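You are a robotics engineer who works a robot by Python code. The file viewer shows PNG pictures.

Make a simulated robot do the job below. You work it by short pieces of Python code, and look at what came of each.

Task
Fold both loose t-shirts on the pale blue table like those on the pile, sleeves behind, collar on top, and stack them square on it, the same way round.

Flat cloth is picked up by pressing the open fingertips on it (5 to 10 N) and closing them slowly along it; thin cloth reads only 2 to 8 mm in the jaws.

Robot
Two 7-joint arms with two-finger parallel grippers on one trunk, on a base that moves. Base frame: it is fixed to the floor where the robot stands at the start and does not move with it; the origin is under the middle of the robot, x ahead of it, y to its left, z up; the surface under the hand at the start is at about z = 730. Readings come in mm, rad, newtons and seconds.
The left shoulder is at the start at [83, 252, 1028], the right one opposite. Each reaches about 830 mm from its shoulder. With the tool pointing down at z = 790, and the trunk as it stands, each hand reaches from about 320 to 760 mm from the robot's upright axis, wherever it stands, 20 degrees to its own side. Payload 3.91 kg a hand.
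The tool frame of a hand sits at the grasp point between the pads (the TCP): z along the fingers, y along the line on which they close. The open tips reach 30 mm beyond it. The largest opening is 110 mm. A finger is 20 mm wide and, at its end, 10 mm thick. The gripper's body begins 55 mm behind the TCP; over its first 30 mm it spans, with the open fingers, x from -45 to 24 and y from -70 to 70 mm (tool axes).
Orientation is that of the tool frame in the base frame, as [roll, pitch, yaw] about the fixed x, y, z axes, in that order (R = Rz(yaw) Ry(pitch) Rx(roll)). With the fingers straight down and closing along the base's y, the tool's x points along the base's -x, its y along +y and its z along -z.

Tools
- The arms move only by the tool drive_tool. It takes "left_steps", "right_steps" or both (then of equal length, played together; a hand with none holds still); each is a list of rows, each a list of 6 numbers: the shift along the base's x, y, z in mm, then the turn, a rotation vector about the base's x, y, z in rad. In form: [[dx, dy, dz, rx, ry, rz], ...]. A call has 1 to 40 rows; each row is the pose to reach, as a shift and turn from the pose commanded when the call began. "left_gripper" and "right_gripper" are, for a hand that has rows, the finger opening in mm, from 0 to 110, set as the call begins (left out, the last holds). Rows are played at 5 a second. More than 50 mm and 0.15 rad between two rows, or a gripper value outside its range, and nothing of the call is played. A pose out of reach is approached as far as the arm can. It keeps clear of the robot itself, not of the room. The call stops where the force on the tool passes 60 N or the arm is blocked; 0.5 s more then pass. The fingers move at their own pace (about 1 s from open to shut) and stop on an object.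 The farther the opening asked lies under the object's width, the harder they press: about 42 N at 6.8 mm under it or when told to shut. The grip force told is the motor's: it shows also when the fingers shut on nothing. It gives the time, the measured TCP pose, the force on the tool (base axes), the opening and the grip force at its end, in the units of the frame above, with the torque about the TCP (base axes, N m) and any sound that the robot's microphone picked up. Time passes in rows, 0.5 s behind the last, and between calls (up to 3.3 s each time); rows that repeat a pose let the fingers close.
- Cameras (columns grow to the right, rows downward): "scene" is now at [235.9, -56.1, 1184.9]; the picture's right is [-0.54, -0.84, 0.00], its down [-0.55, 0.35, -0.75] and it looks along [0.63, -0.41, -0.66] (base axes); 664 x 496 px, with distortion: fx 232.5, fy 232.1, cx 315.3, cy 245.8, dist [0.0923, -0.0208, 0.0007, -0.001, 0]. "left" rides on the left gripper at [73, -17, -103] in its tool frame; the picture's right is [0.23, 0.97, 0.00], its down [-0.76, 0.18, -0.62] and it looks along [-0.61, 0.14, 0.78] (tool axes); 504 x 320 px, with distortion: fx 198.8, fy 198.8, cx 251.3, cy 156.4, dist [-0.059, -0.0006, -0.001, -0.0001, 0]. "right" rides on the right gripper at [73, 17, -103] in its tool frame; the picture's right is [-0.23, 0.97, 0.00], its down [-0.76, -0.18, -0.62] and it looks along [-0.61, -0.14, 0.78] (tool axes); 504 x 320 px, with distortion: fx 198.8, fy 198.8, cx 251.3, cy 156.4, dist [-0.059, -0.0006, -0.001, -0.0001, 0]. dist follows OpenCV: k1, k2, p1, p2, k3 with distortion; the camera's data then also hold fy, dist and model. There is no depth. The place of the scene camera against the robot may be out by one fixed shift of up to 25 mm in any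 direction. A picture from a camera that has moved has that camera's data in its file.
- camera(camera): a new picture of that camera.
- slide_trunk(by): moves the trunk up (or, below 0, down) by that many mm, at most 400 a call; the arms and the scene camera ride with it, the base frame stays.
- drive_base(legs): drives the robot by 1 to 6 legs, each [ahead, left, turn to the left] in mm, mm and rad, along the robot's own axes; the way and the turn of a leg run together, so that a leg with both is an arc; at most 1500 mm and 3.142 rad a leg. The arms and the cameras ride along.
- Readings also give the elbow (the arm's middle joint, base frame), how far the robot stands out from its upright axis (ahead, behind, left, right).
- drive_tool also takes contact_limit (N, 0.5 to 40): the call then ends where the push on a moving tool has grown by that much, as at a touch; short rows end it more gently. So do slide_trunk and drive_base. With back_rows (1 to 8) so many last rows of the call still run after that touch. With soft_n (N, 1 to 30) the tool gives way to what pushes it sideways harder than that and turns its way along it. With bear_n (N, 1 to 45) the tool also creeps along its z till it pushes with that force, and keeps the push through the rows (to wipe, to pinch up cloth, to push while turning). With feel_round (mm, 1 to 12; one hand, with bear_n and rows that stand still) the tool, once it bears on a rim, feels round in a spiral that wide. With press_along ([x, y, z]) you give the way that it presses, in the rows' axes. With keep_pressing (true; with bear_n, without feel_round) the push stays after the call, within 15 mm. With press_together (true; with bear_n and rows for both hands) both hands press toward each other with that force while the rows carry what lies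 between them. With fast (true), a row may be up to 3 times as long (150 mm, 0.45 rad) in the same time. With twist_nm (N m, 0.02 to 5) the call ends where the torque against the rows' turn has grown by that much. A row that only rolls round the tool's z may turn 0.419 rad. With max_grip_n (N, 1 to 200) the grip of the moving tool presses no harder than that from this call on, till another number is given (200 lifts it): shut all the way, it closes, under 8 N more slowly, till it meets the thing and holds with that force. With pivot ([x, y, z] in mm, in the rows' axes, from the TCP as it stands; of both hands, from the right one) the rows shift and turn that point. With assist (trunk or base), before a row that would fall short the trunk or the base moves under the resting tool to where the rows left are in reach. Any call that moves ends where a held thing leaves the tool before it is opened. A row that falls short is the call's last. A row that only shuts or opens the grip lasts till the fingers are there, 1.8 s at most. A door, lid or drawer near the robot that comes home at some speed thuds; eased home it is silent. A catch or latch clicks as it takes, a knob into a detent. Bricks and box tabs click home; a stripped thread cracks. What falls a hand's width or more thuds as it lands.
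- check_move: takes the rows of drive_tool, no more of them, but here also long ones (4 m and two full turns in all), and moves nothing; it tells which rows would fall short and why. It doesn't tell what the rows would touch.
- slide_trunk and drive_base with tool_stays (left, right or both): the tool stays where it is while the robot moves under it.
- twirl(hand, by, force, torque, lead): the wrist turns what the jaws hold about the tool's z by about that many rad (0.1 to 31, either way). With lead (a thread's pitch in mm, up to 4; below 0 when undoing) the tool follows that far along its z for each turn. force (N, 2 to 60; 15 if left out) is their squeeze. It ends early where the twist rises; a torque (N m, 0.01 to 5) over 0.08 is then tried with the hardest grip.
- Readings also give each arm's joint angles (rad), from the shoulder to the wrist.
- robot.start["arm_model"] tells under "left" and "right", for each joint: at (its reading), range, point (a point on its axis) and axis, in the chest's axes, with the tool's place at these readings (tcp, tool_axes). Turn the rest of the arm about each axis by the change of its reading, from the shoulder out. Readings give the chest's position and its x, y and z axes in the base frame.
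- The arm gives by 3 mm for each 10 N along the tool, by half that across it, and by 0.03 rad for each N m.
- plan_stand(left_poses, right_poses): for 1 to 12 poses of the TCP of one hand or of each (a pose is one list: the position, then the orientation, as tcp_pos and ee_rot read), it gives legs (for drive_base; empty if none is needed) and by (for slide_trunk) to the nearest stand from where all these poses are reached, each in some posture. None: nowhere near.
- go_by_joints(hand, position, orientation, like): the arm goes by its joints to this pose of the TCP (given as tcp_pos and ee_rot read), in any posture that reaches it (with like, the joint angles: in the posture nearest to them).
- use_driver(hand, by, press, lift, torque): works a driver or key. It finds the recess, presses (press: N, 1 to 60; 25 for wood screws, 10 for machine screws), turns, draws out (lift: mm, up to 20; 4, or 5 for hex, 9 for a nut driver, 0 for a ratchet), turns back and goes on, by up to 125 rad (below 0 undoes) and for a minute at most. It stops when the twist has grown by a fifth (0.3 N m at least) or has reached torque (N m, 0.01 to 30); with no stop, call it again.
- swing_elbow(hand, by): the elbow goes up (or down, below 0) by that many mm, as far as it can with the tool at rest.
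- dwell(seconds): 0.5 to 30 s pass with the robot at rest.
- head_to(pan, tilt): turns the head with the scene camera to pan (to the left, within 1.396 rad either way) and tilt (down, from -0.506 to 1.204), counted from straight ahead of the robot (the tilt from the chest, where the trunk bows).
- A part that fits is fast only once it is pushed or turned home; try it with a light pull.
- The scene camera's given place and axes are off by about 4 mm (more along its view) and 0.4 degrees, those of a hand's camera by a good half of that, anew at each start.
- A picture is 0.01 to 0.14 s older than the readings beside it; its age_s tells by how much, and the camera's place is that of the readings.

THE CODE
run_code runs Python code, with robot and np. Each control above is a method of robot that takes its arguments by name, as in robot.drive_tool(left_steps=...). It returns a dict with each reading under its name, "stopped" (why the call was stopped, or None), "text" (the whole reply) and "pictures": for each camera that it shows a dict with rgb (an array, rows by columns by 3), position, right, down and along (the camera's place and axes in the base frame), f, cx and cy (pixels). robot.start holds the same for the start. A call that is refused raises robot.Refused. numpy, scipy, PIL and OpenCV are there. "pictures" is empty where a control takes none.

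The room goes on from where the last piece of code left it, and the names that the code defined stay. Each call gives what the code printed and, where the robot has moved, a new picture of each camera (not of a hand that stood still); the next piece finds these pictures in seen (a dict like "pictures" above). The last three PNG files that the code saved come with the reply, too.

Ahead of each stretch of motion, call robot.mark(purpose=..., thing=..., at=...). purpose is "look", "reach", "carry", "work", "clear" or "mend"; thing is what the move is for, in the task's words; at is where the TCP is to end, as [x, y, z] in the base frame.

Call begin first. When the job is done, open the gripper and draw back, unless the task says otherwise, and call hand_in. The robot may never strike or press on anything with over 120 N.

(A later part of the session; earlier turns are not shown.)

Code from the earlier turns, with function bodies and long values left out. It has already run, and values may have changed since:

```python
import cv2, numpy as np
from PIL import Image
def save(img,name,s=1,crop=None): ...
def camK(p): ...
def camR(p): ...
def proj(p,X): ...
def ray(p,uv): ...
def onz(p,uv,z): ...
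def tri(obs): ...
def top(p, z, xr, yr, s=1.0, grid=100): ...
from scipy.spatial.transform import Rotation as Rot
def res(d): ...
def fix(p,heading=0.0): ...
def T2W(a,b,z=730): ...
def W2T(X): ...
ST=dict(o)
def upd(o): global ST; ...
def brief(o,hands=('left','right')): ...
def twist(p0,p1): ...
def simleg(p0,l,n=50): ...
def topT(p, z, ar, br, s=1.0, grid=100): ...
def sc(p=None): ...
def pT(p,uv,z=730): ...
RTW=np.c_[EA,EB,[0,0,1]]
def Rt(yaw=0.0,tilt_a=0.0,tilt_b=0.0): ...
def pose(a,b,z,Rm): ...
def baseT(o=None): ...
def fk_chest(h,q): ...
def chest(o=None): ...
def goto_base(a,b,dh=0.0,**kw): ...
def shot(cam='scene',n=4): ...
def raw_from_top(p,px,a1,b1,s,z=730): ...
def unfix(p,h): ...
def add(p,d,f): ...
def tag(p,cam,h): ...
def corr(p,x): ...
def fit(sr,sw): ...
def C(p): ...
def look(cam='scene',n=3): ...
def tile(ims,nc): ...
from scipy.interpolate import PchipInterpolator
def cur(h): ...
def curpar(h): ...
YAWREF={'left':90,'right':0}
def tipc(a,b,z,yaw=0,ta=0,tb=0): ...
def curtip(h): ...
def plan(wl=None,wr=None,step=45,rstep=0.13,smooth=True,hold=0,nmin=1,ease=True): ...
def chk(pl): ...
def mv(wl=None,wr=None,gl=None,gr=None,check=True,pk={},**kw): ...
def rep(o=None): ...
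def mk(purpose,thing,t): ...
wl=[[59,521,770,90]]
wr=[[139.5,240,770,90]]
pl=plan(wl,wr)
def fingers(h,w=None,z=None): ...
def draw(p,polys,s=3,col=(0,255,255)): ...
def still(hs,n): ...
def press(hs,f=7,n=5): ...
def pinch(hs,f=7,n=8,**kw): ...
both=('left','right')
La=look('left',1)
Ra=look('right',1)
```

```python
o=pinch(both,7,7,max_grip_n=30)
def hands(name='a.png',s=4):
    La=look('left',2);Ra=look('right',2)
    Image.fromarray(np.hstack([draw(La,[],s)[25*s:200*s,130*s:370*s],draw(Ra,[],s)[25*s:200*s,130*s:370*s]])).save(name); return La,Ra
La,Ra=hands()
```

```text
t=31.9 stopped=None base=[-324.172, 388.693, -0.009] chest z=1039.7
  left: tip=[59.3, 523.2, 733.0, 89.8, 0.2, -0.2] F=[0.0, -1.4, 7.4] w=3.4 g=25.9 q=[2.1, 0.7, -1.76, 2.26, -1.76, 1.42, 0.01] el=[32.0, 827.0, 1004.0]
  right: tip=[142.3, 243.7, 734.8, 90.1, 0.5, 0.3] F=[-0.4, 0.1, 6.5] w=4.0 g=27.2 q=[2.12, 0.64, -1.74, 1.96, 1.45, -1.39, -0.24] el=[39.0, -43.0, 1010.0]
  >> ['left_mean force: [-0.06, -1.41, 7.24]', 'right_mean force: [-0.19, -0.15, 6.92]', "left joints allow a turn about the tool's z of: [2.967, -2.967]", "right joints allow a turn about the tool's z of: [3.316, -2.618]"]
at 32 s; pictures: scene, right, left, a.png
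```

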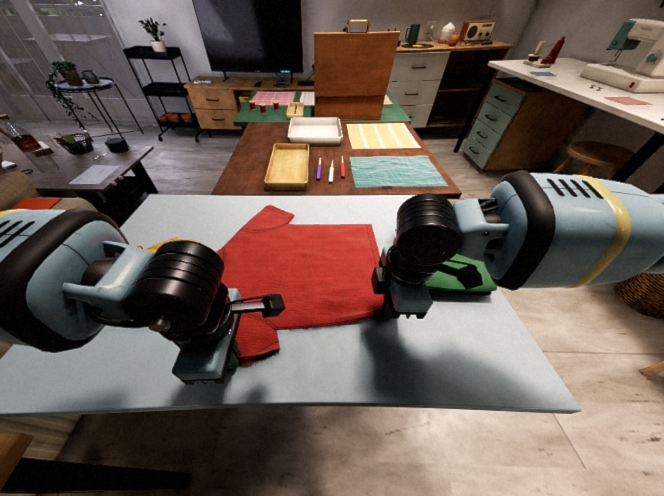

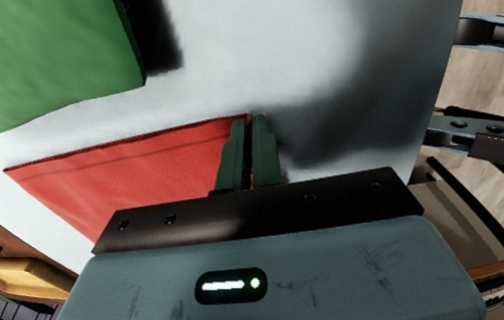

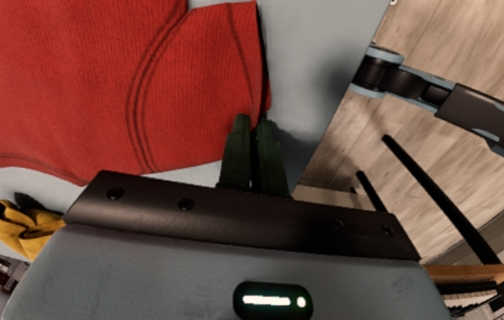

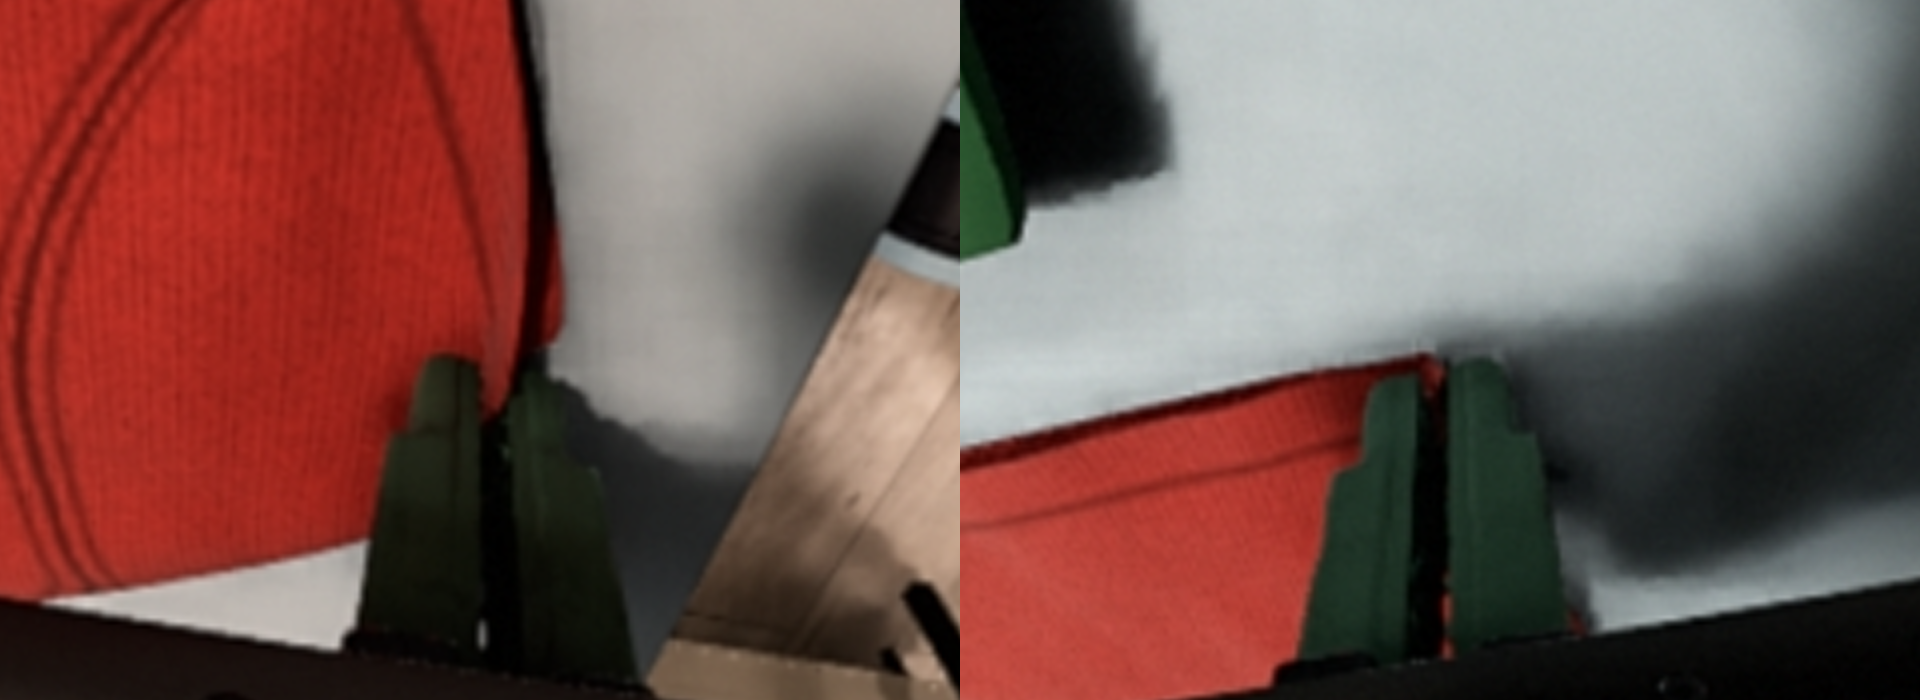

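```python
def tv(p=None,z=733,name='a.png',ar=(-40,600),br=(-40,940),s=1.5,grid=50):
    p=p or look(); Image.fromarray(topT(p,z,ar,br,s,100)).save(name) if grid is None else None
    im=topT(p,z,ar,br,s,0)
    for a in range(int(np.ceil(ar[0]/grid))*grid,int(ar[1]),grid):
        r_=int((ar[1]-a)*s); cv2.putText(im,str(a),(2,r_+4),0,0.42,(255,255,0),1)
        for b in range(int(np.ceil(br[0]/grid))*grid,int(br[1]),grid):
            cv2.drawMarker(im,(int((br[1]-b)*s),r_),(0,255,255),cv2.MARKER_CROSS,9 if a%100==0 and b%100==0 else 4,1)
    for b in range(int(np.ceil(br[0]/grid))*grid,int(br[1]),grid):
        cv2.putText(im,str(b),(int((br[1]-b)*s)-13,12),0,0.42,(255,255,0),1)
    if name: Image.fromarray(im).save(name)
    return im
Sx=look();_=tv(Sx,ar=(0,560),br=(150,700),s=2)
_=tv(La,name='b.png',ar=(0,400),br=(350,700),s=2)
_=tv(Ra,name='c.png',ar=(50,480),br=(150,450),s=2)
```

```text
at 32 s; pictures: a.png, b.png, c.png
```

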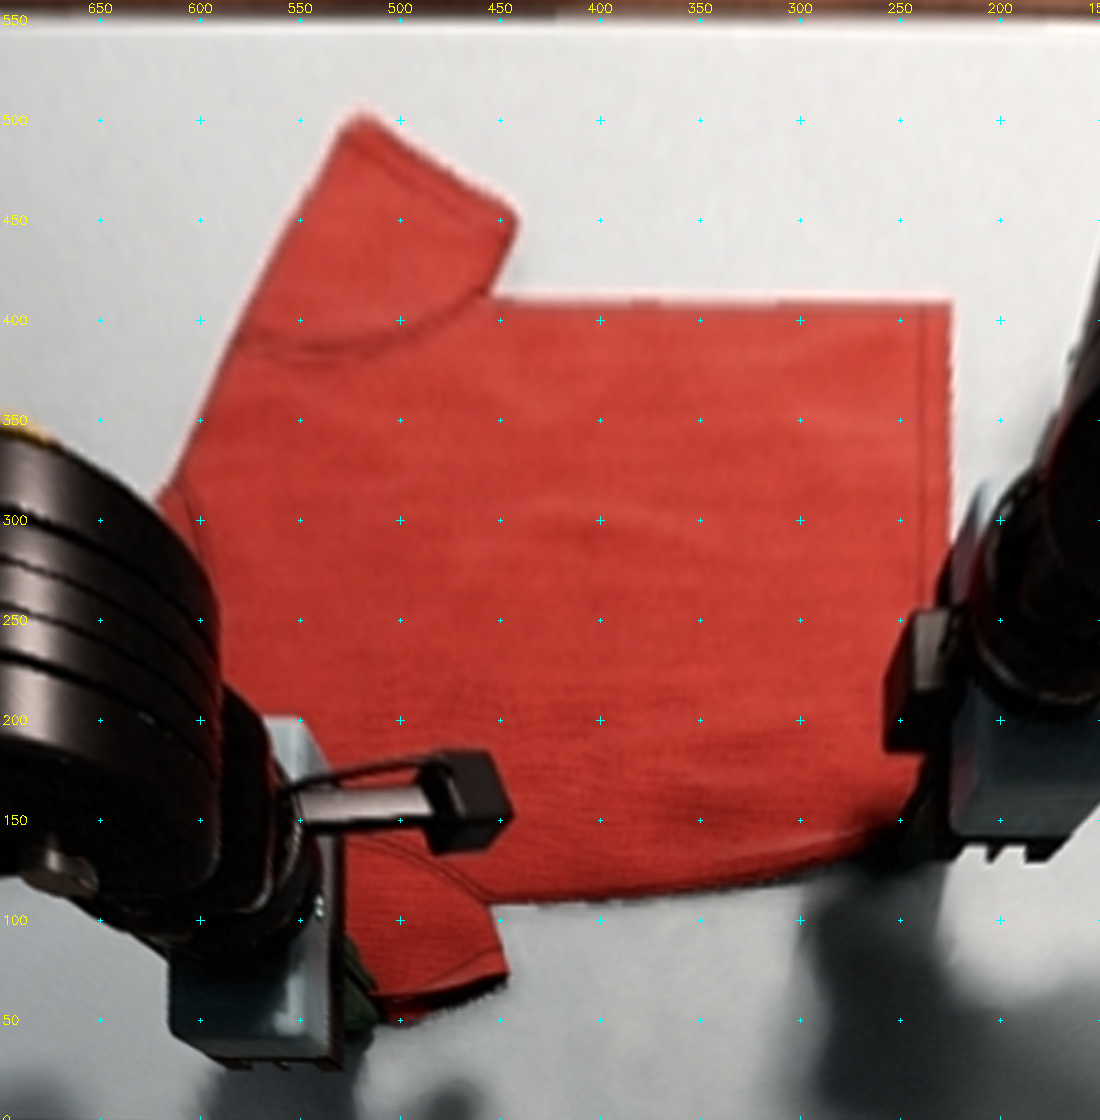

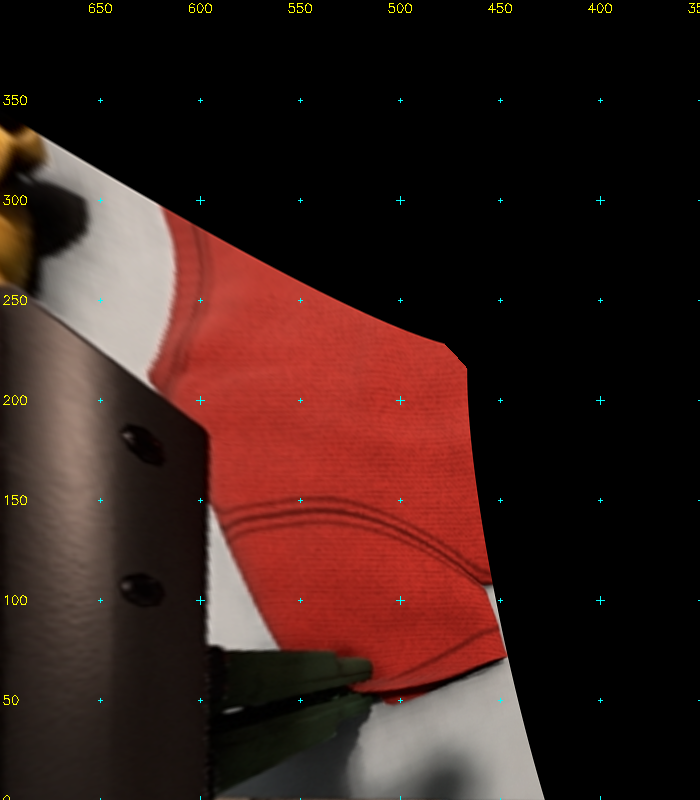

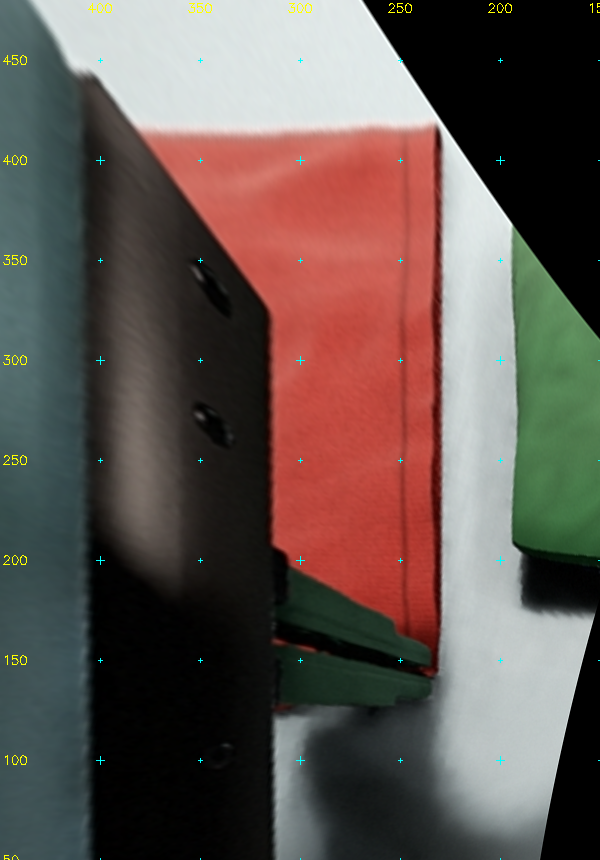

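```python
def arc(p0,p1,h,n=6,t0=None):
    """waypoints from tip pose p0 to p1 over a hump of height h"""
    p0=np.array(p0,float);p1=np.array(p1,float);out=[]
    for k in range(1,n+1):
        ph=np.pi*k/n; u=0.5*(0.5-0.5*np.cos(ph))+0.5*k/n
        w=p0+(p1-p0)*u; w[2]+=h*np.sin(ph); out.append(w.tolist())
    return out
wl=arc(curtip('left'),[289,524,746,90,-15,0],88)
wr=arc(curtip('right'),[209,243,749,90,-30,0],22)
mk('work','red t-shirt, fold the near side and sleeve onto its back',wl[-1])
o=mv(wl,wr,pk=dict(step=28))
La,Ra=hands()
```

```text
t=34.8 stopped=None base=[-324.172, 388.693, -0.009] chest z=1040.5
  left: tip=[288.4, 524.8, 743.7, 90.0, -15.3, 0.0] F=[-0.1, 0.2, 0.2] w=3.4 g=25.4 q=[2.08, 0.25, -1.65, 0.9, -1.41, 1.65, -0.92] el=[88.0, 687.0, 997.0]
  right: tip=[208.1, 242.7, 746.3, 90.0, -30.3, 0.2] F=[-0.4, 1.0, 1.3] w=4.0 g=26.6 q=[2.05, 0.31, -1.66, 1.07, 1.9, -1.79, -0.81] el=[79.0, 57.0, 988.0]
  >> ["left joints allow a turn about the tool's z of: [2.094, -4.014]", "right joints allow a turn about the tool's z of: [4.014, -2.094]"]
at 35 s; pictures: scene, right, left, a.png
```

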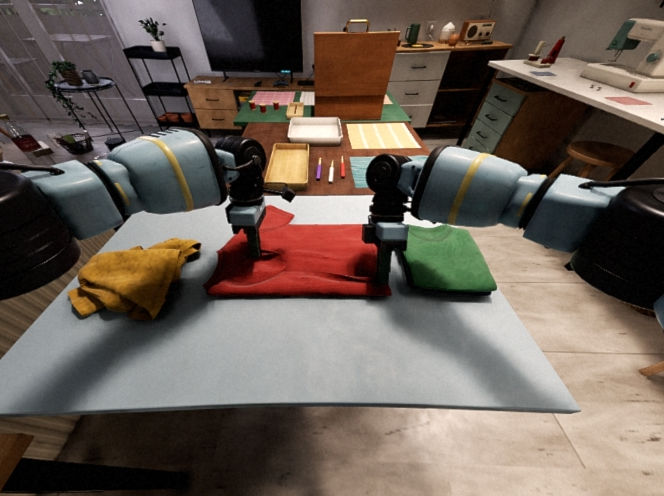

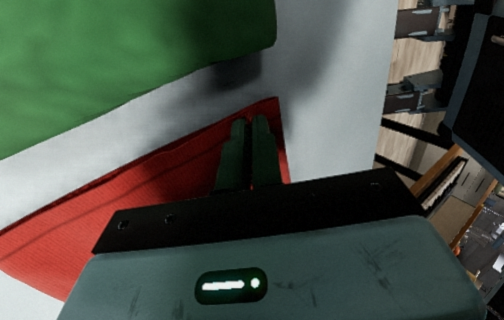

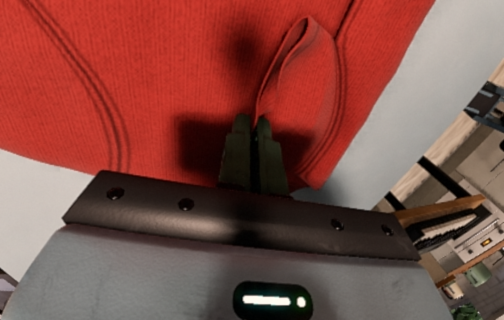

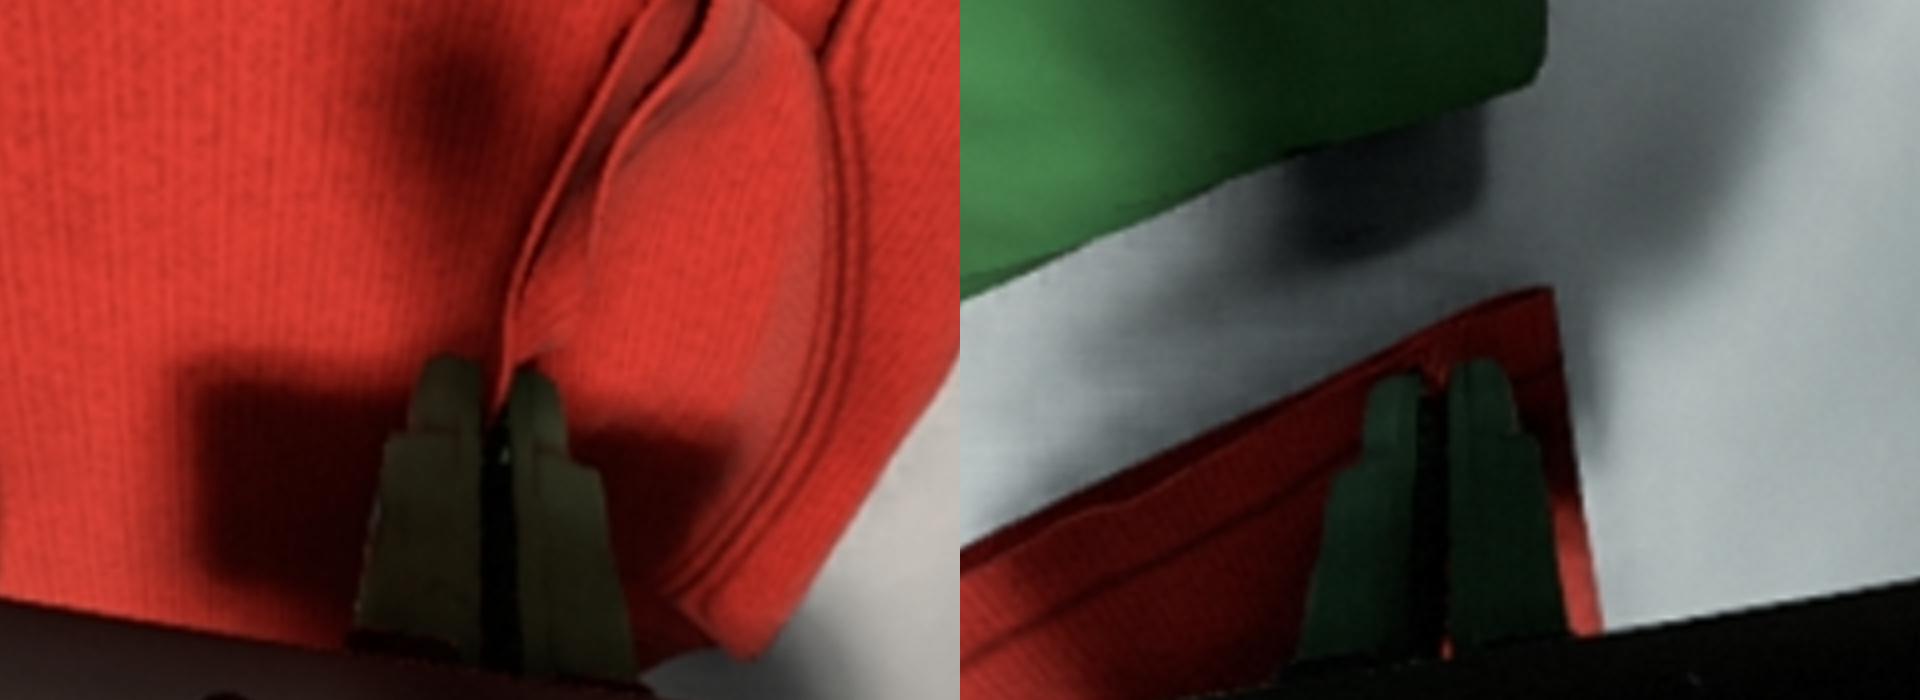

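```python
Sx=look();_=tv(Sx,z=735,ar=(100,560),br=(150,700),s=2.4)
_=tv(La,z=736,name='b.png',ar=(100,450),br=(350,700),s=2.4)
_=tv(Ra,z=736,name='c.png',ar=(100,480),br=(150,450),s=2.4)
```

```text
at 35 s; pictures: a.png, b.png, c.png
```

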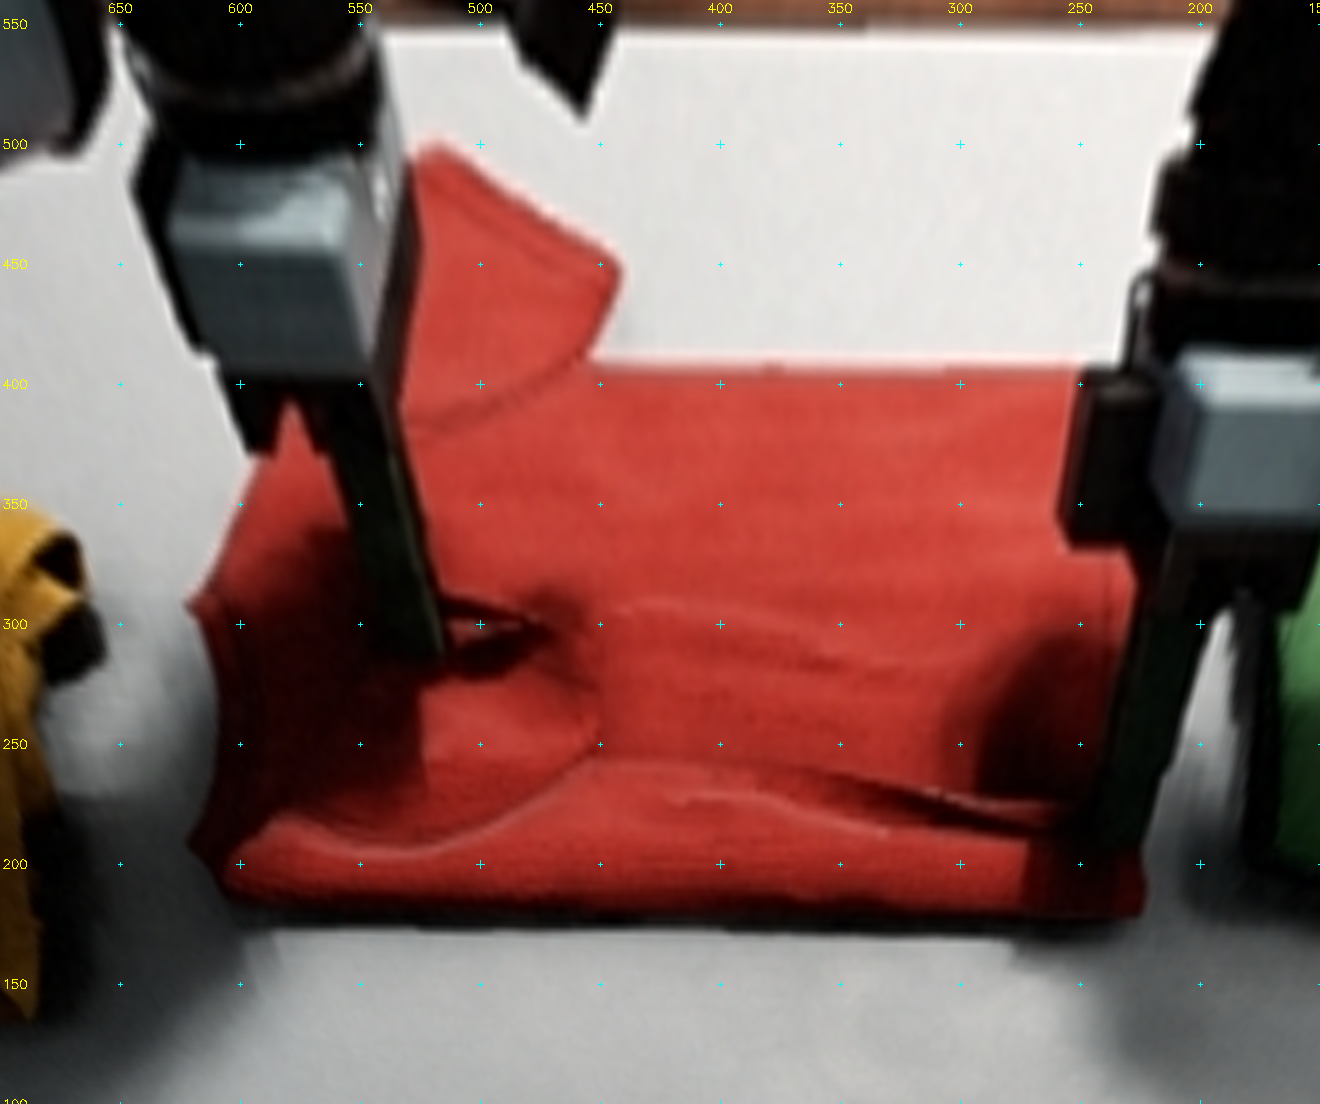

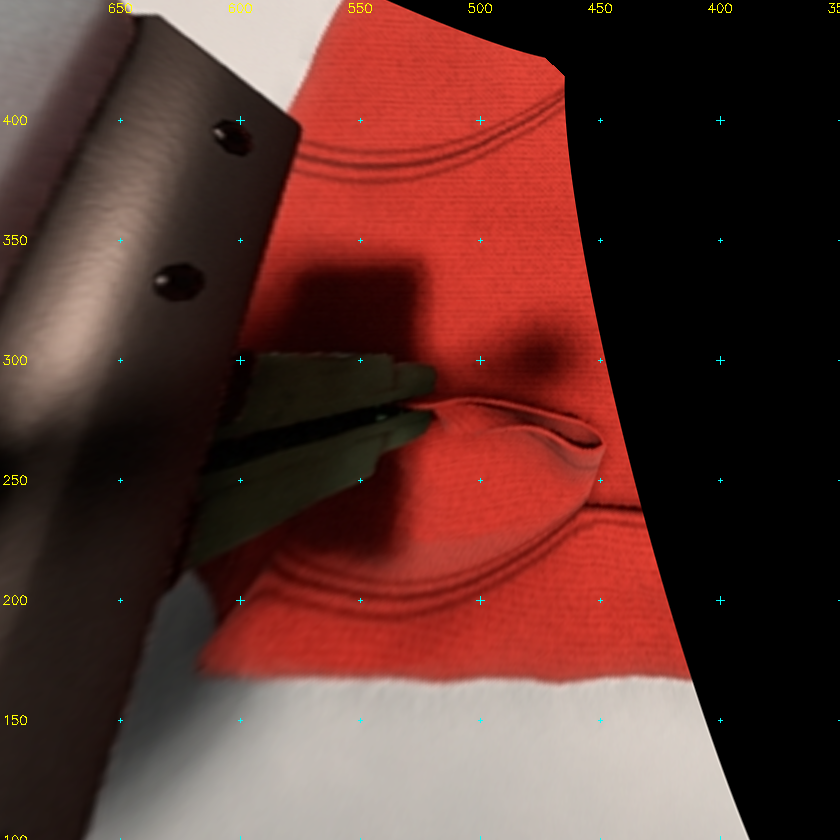

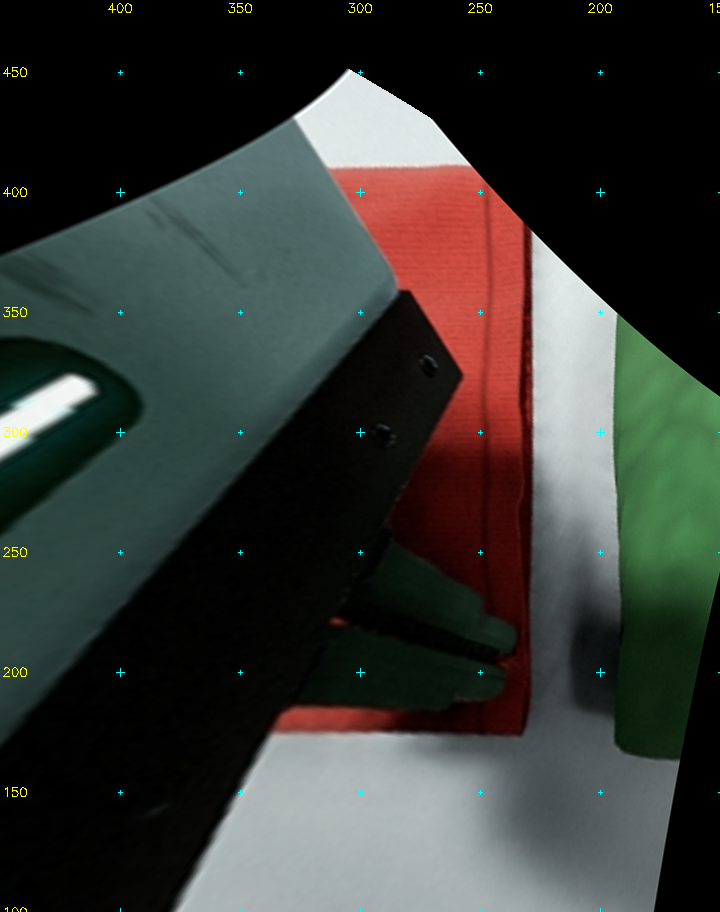

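```python
l=curtip('left');r_=curtip('right')
wl=[[l[0]+6,524,748,90,-15],[l[0]+28,524,752,90,-12],[l[0]+55,523,800,90,0]]
wr=[[r_[0]+6,243,752,90,-30],[r_[0]+30,243,756,90,-22],[r_[0]+60,243,800,90,0]]
mk('clear','red t-shirt, near side',wl[-1])
o=upd(robot.drive_tool(left_steps=[[0,0,2,0,0,0]]*2,right_steps=[[0,0,4,0,0,0]]*2,left_gripper=22,right_gripper=20)); rep(o)
o=mv(wl,wr,pk=dict(step=22))
Sx=look();_=tv(Sx,z=735,ar=(100,560),br=(150,700),s=2.4)
```

```text
t=35.6 stopped=None base=[-324.172, 388.693, -0.009] chest z=1040.5
  left: tip=[288.5, 524.6, 745.7, 90.0, -15.2, 0.1] F=[0.0, 0.1, 0.1] w=22.4 g=0.1 q=[2.08, 0.25, -1.65, 0.9, -1.41, 1.65, -0.91] el=[88.0, 688.0, 998.0]
  right: tip=[208.5, 242.6, 749.9, 90.0, -30.3, 0.2] F=[-0.7, 0.7, 0.9] w=19.8 g=0.2 q=[2.05, 0.32, -1.66, 1.07, 1.9, -1.8, -0.8] el=[78.0, 55.0, 990.0]
  >> ["left joints allow a turn about the tool's z of: [2.094, -4.014]", "right joints allow a turn about the tool's z of: [4.014, -2.094]"]
t=37.1 stopped=None base=[-324.172, 388.693, -0.009] chest z=1039.5
  left: tip=[343.4, 522.9, 799.9, 90.0, -0.2, 0.0] F=[-0.1, 0.0, 0.0] w=22.4 g=0.0 q=[2.19, 0.27, -1.64, 0.96, -1.52, 1.53, -0.88] el=[88.0, 695.0, 1032.0]
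  right: tip=[268.2, 242.6, 799.9, 89.9, -0.2, -0.1] F=[0.3, -0.2, -0.5] w=19.8 g=0.0 q=[2.23, 0.46, -1.69, 1.42, 1.64, -1.49, -0.62] el=[66.0, 11.0, 1044.0]
  >> ["left joints allow a turn about the tool's z of: [2.094, -3.84]", "right joints allow a turn about the tool's z of: [3.665, -2.269]"]
at 37 s; pictures: scene, right, left, a.png
```

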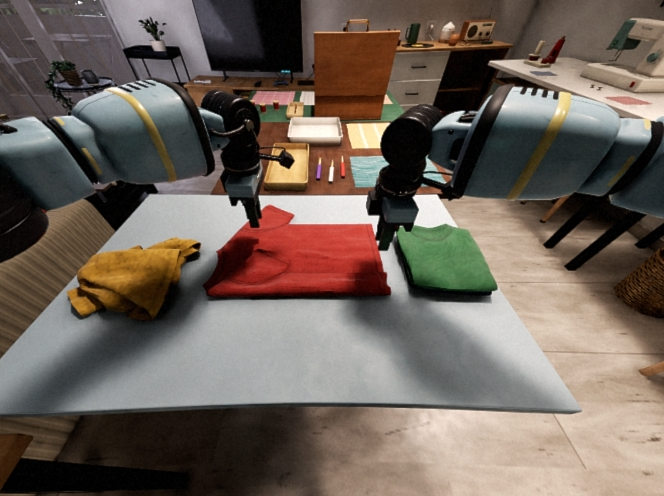

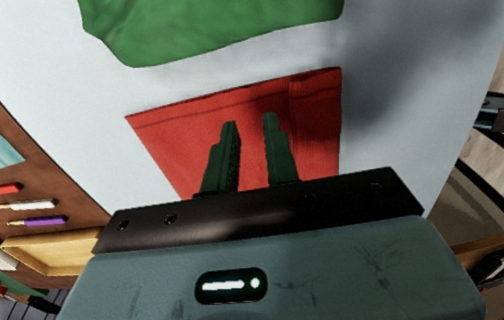

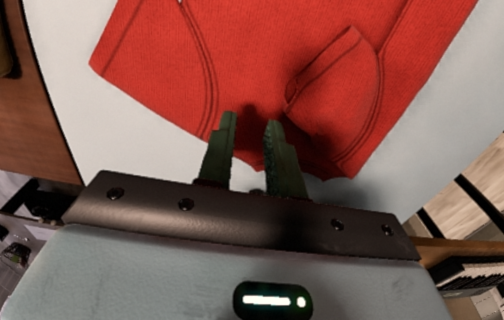

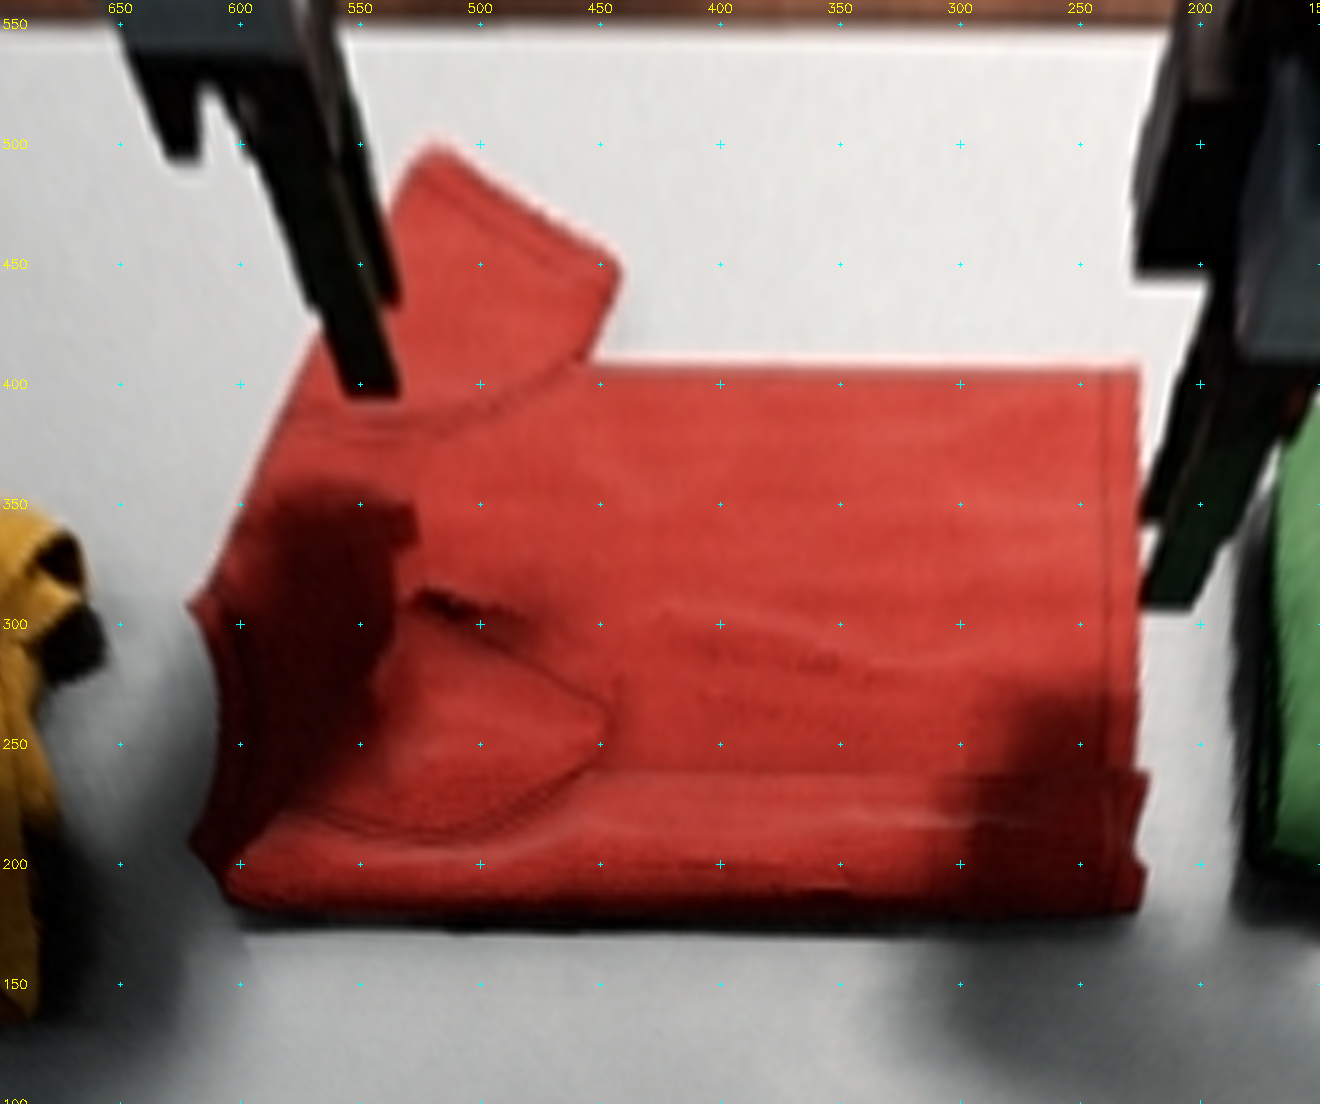

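```python
for z in (730,700,650,600):
    print(z,pT(Ra,[(453,128),(465,60),(478,5),(475,160),(503,180)],z).round().tolist())
save(Ra['rgb'],'a.png',5,(330,0,504,260))
```

```text
730 [[-386.0, 545.0, 730.0], [-287.0, 334.0, 730.0], [-283.0, 234.0, 730.0], [-1188.0, 1174.0, 730.0], [6919.0, -4706.0, 730.0]]
700 [[-523.0, 625.0, 700.0], [-404.0, 370.0, 700.0], [-398.0, 248.0, 700.0], [-1496.0, 1388.0, 700.0], [8333.0, -5740.0, 700.0]]
650 [[-752.0, 759.0, 650.0], [-598.0, 429.0, 650.0], [-591.0, 272.0, 650.0], [-2009.0, 1744.0, 650.0], [10689.0, -7464.0, 650.0]]
600 [[-981.0, 893.0, 600.0], [-792.0, 488.0, 600.0], [-784.0, 296.0, 600.0], [-2522.0, 2100.0, 600.0], [13045.0, -9188.0, 600.0]]
at 37 s; pictures: a.png
```

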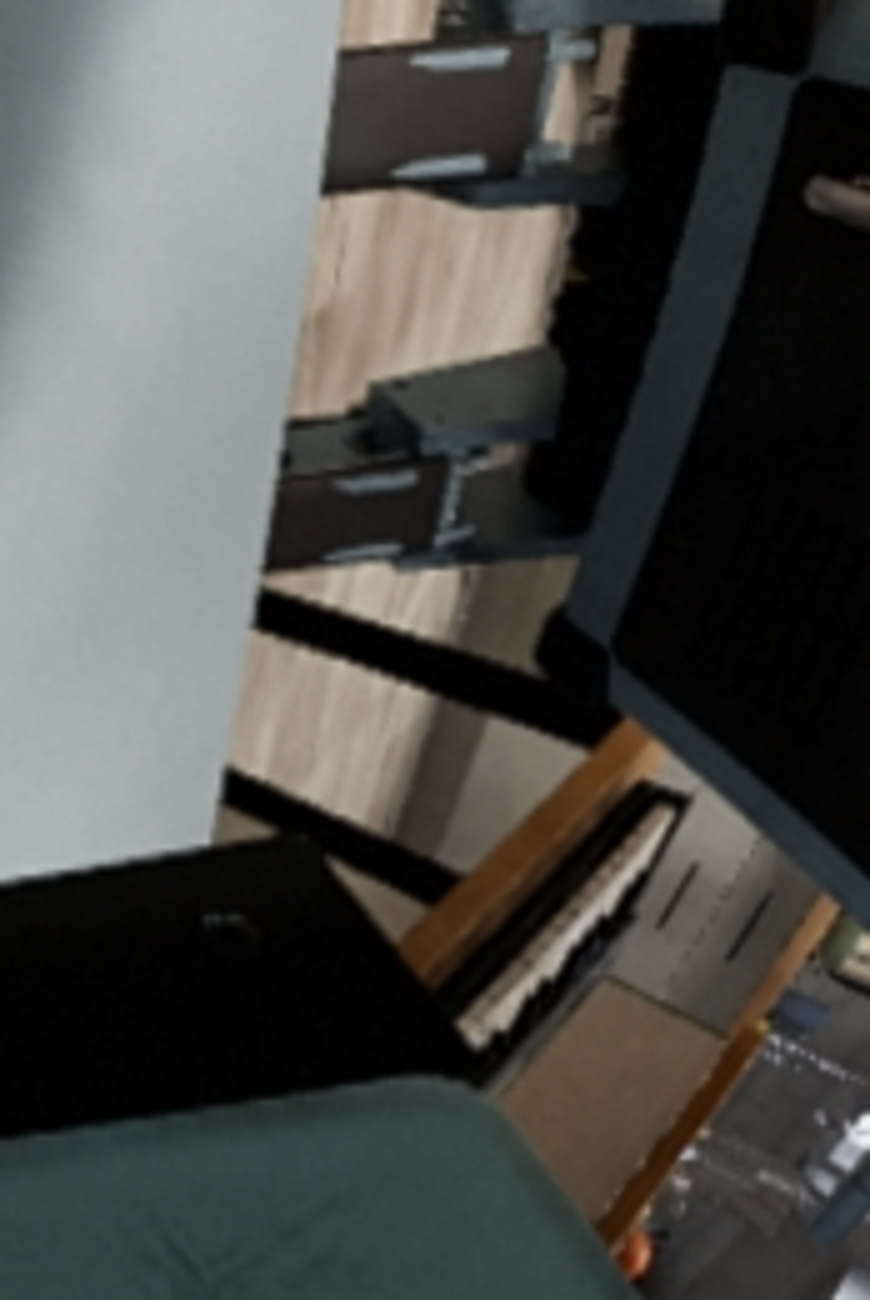

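```python
mk('reach','red t-shirt, far sleeve and hem corner',[482,520,737,90])
t0=ST['time'];o=goto_base(-205,388); rep(o); print(o['time']-t0)
La=look('left');Ra=look('right')
_=tv(La,z=733,name='a.png',ar=(250,600),br=(400,700),s=2.4)
_=tv(Ra,z=733,name='b.png',ar=(150,520),br=(150,450),s=2.4)
```

```text
t=38.6 stopped=None base=[-207.856, 386.861, 0.004] chest z=1039.3
  left: tip=[462.4, 528.6, 799.8, 90.6, -0.2, -0.0] F=[0.1, -0.1, 0.0] w=22.4 g=0.0 q=[2.19, 0.27, -1.64, 0.96, -1.52, 1.53, -0.88] el=[206.0, 698.0, 1032.0]
  right: tip=[389.4, 248.1, 799.6, 90.4, -0.3, -0.1] F=[0.0, 0.1, -0.2] w=19.8 g=0.0 q=[2.23, 0.46, -1.69, 1.42, 1.64, -1.49, -0.62] el=[190.0, 15.0, 1044.0]
1.5
at 39 s; pictures: scene, right, left, a.png, b.png
```

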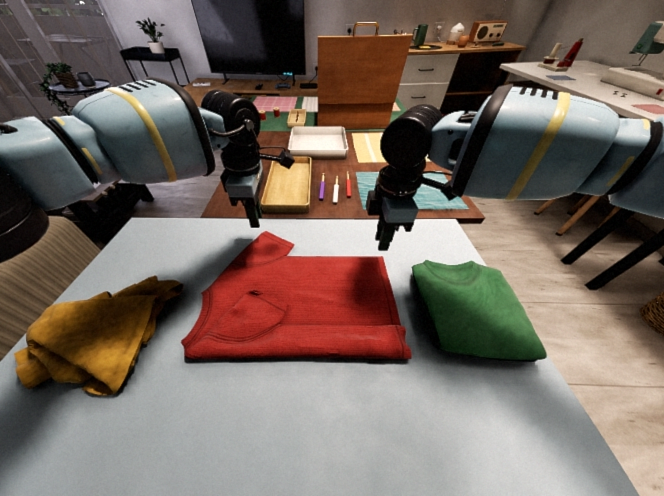

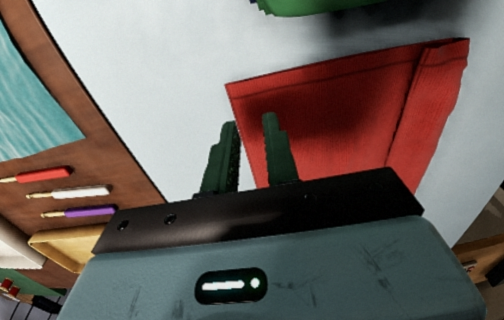

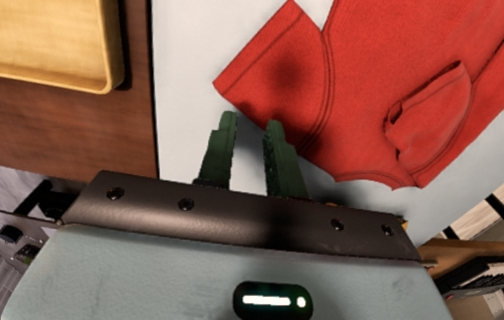

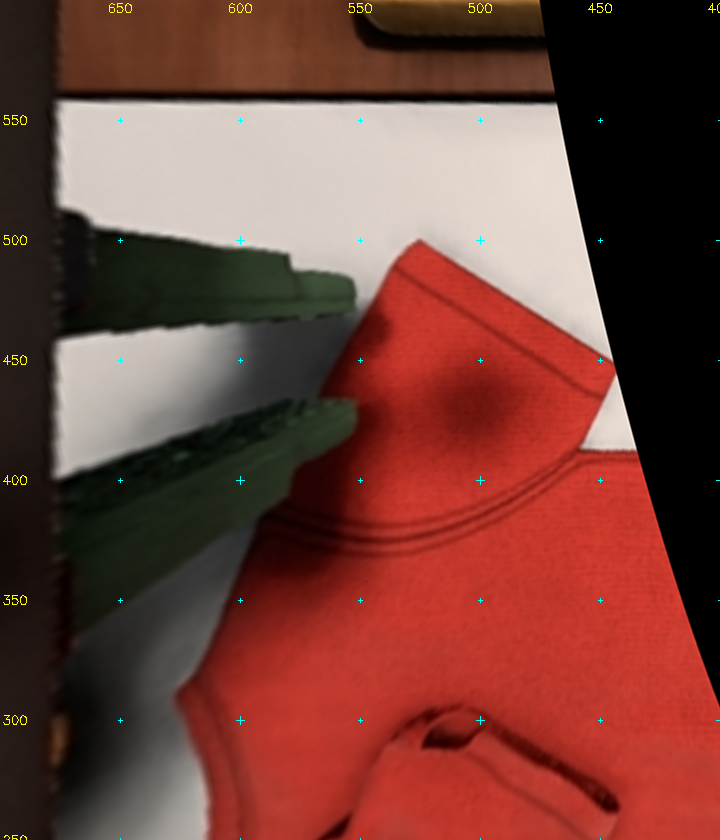

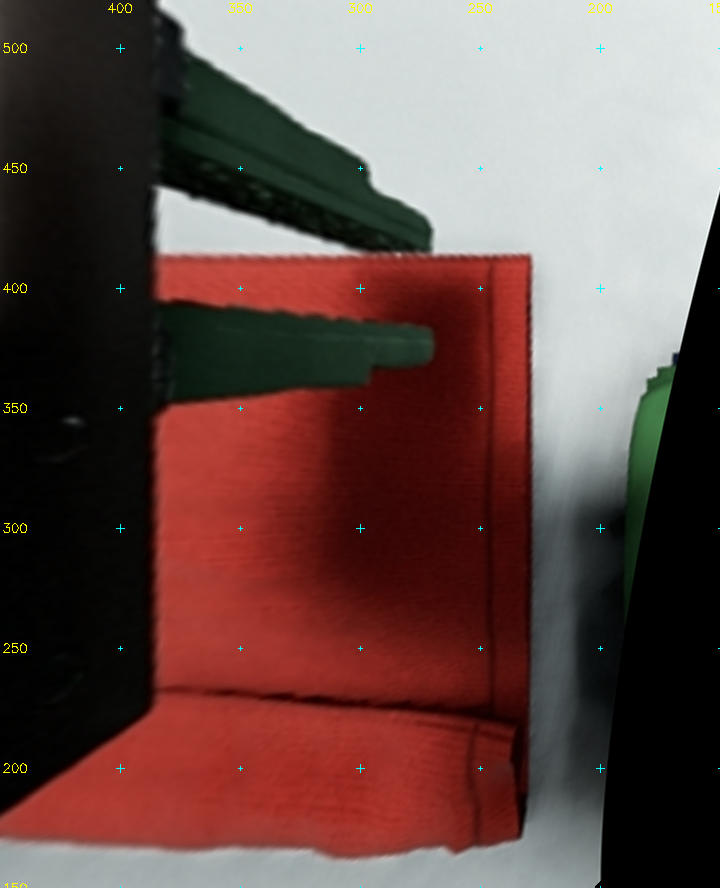

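```python
o=mv([[484,521,755,90],[484,521,736,90]],[[399,242,755,90],[399,242,737,90]],gl=34,gr=32,pk=dict(step=30))
if o:
    o=press(both,7,4)
    o=pinch(both,7,7,max_grip_n=30)
    La,Ra=hands('b.png')
    Sx=look();_=tv(Sx,z=735,ar=(100,560),br=(150,700),s=2.4)
```

```text
t=39.7 stopped=None base=[-207.409, 386.84, 0.004] chest z=1039.4
  left: tip=[484.2, 521.0, 736.5, 90.1, -0.2, -0.0] F=[0.2, 0.2, 0.2] w=34.4 g=0.0 q=[2.08, 0.13, -1.66, 0.68, -1.54, 1.44, -1.02] el=[209.0, 654.0, 996.0]
  right: tip=[399.0, 242.2, 737.6, 89.9, 0.1, -0.1] F=[0.1, 0.0, 0.1] w=31.8 g=0.1 q=[2.12, 0.44, -1.72, 1.36, 1.56, -1.4, -0.65] el=[192.0, 19.0, 1009.0]
  >> ["left joints allow a turn about the tool's z of: [1.92, -4.014]", "right joints allow a turn about the tool's z of: [3.665, -2.269]"]
t=40.6 stopped=None base=[-207.501, 386.799, 0.004] chest z=1039.4
  left: tip=[484.2, 521.0, 733.5, 90.1, -0.2, -0.0] F=[-0.4, -0.6, 7.0] w=34.2 g=0.0 q=[2.07, 0.13, -1.66, 0.67, -1.55, 1.44, -1.03] el=[209.0, 652.0, 994.0]
  right: tip=[399.2, 241.9, 735.8, 89.9, 0.1, -0.1] F=[-0.3, 0.5, 7.2] w=31.8 g=0.1 q=[2.12, 0.44, -1.71, 1.35, 1.56, -1.4, -0.65] el=[192.0, 20.0, 1008.0]
  >> ['left_mean force: [-0.34, -0.28, 3.71]', 'right_mean force: [0.13, 0.4, 4.75]', "left joints allow a turn about the tool's z of: [1.92, -4.014]", "right joints allow a turn about the tool's z of: [3.665, -2.269]"]
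t=43.2 stopped=None base=[-207.501, 386.799, 0.004] chest z=1039.4
  left: tip=[483.4, 520.7, 733.5, 90.1, -0.0, -0.2] F=[0.4, 0.0, 7.2] w=3.4 g=26.8 q=[2.07, 0.14, -1.66, 0.69, -1.55, 1.43, -1.02] el=[209.0, 655.0, 994.0]
  right: tip=[398.8, 242.3, 735.9, 90.0, 0.1, 0.1] F=[-0.7, 0.4, 6.6] w=2.4 g=27.8 q=[2.12, 0.44, -1.71, 1.35, 1.56, -1.4, -0.65] el=[192.0, 19.0, 1008.0]
  >> ['left_mean force: [0.41, 0.41, 7.11]', 'right_mean force: [-0.8, 0.39, 6.67]', "left joints allow a turn about the tool's z of: [1.92, -4.014]", "right joints allow a turn about the tool's z of: [3.665, -2.269]"]
at 43 s; pictures: scene, right, left, b.png, a.png
```

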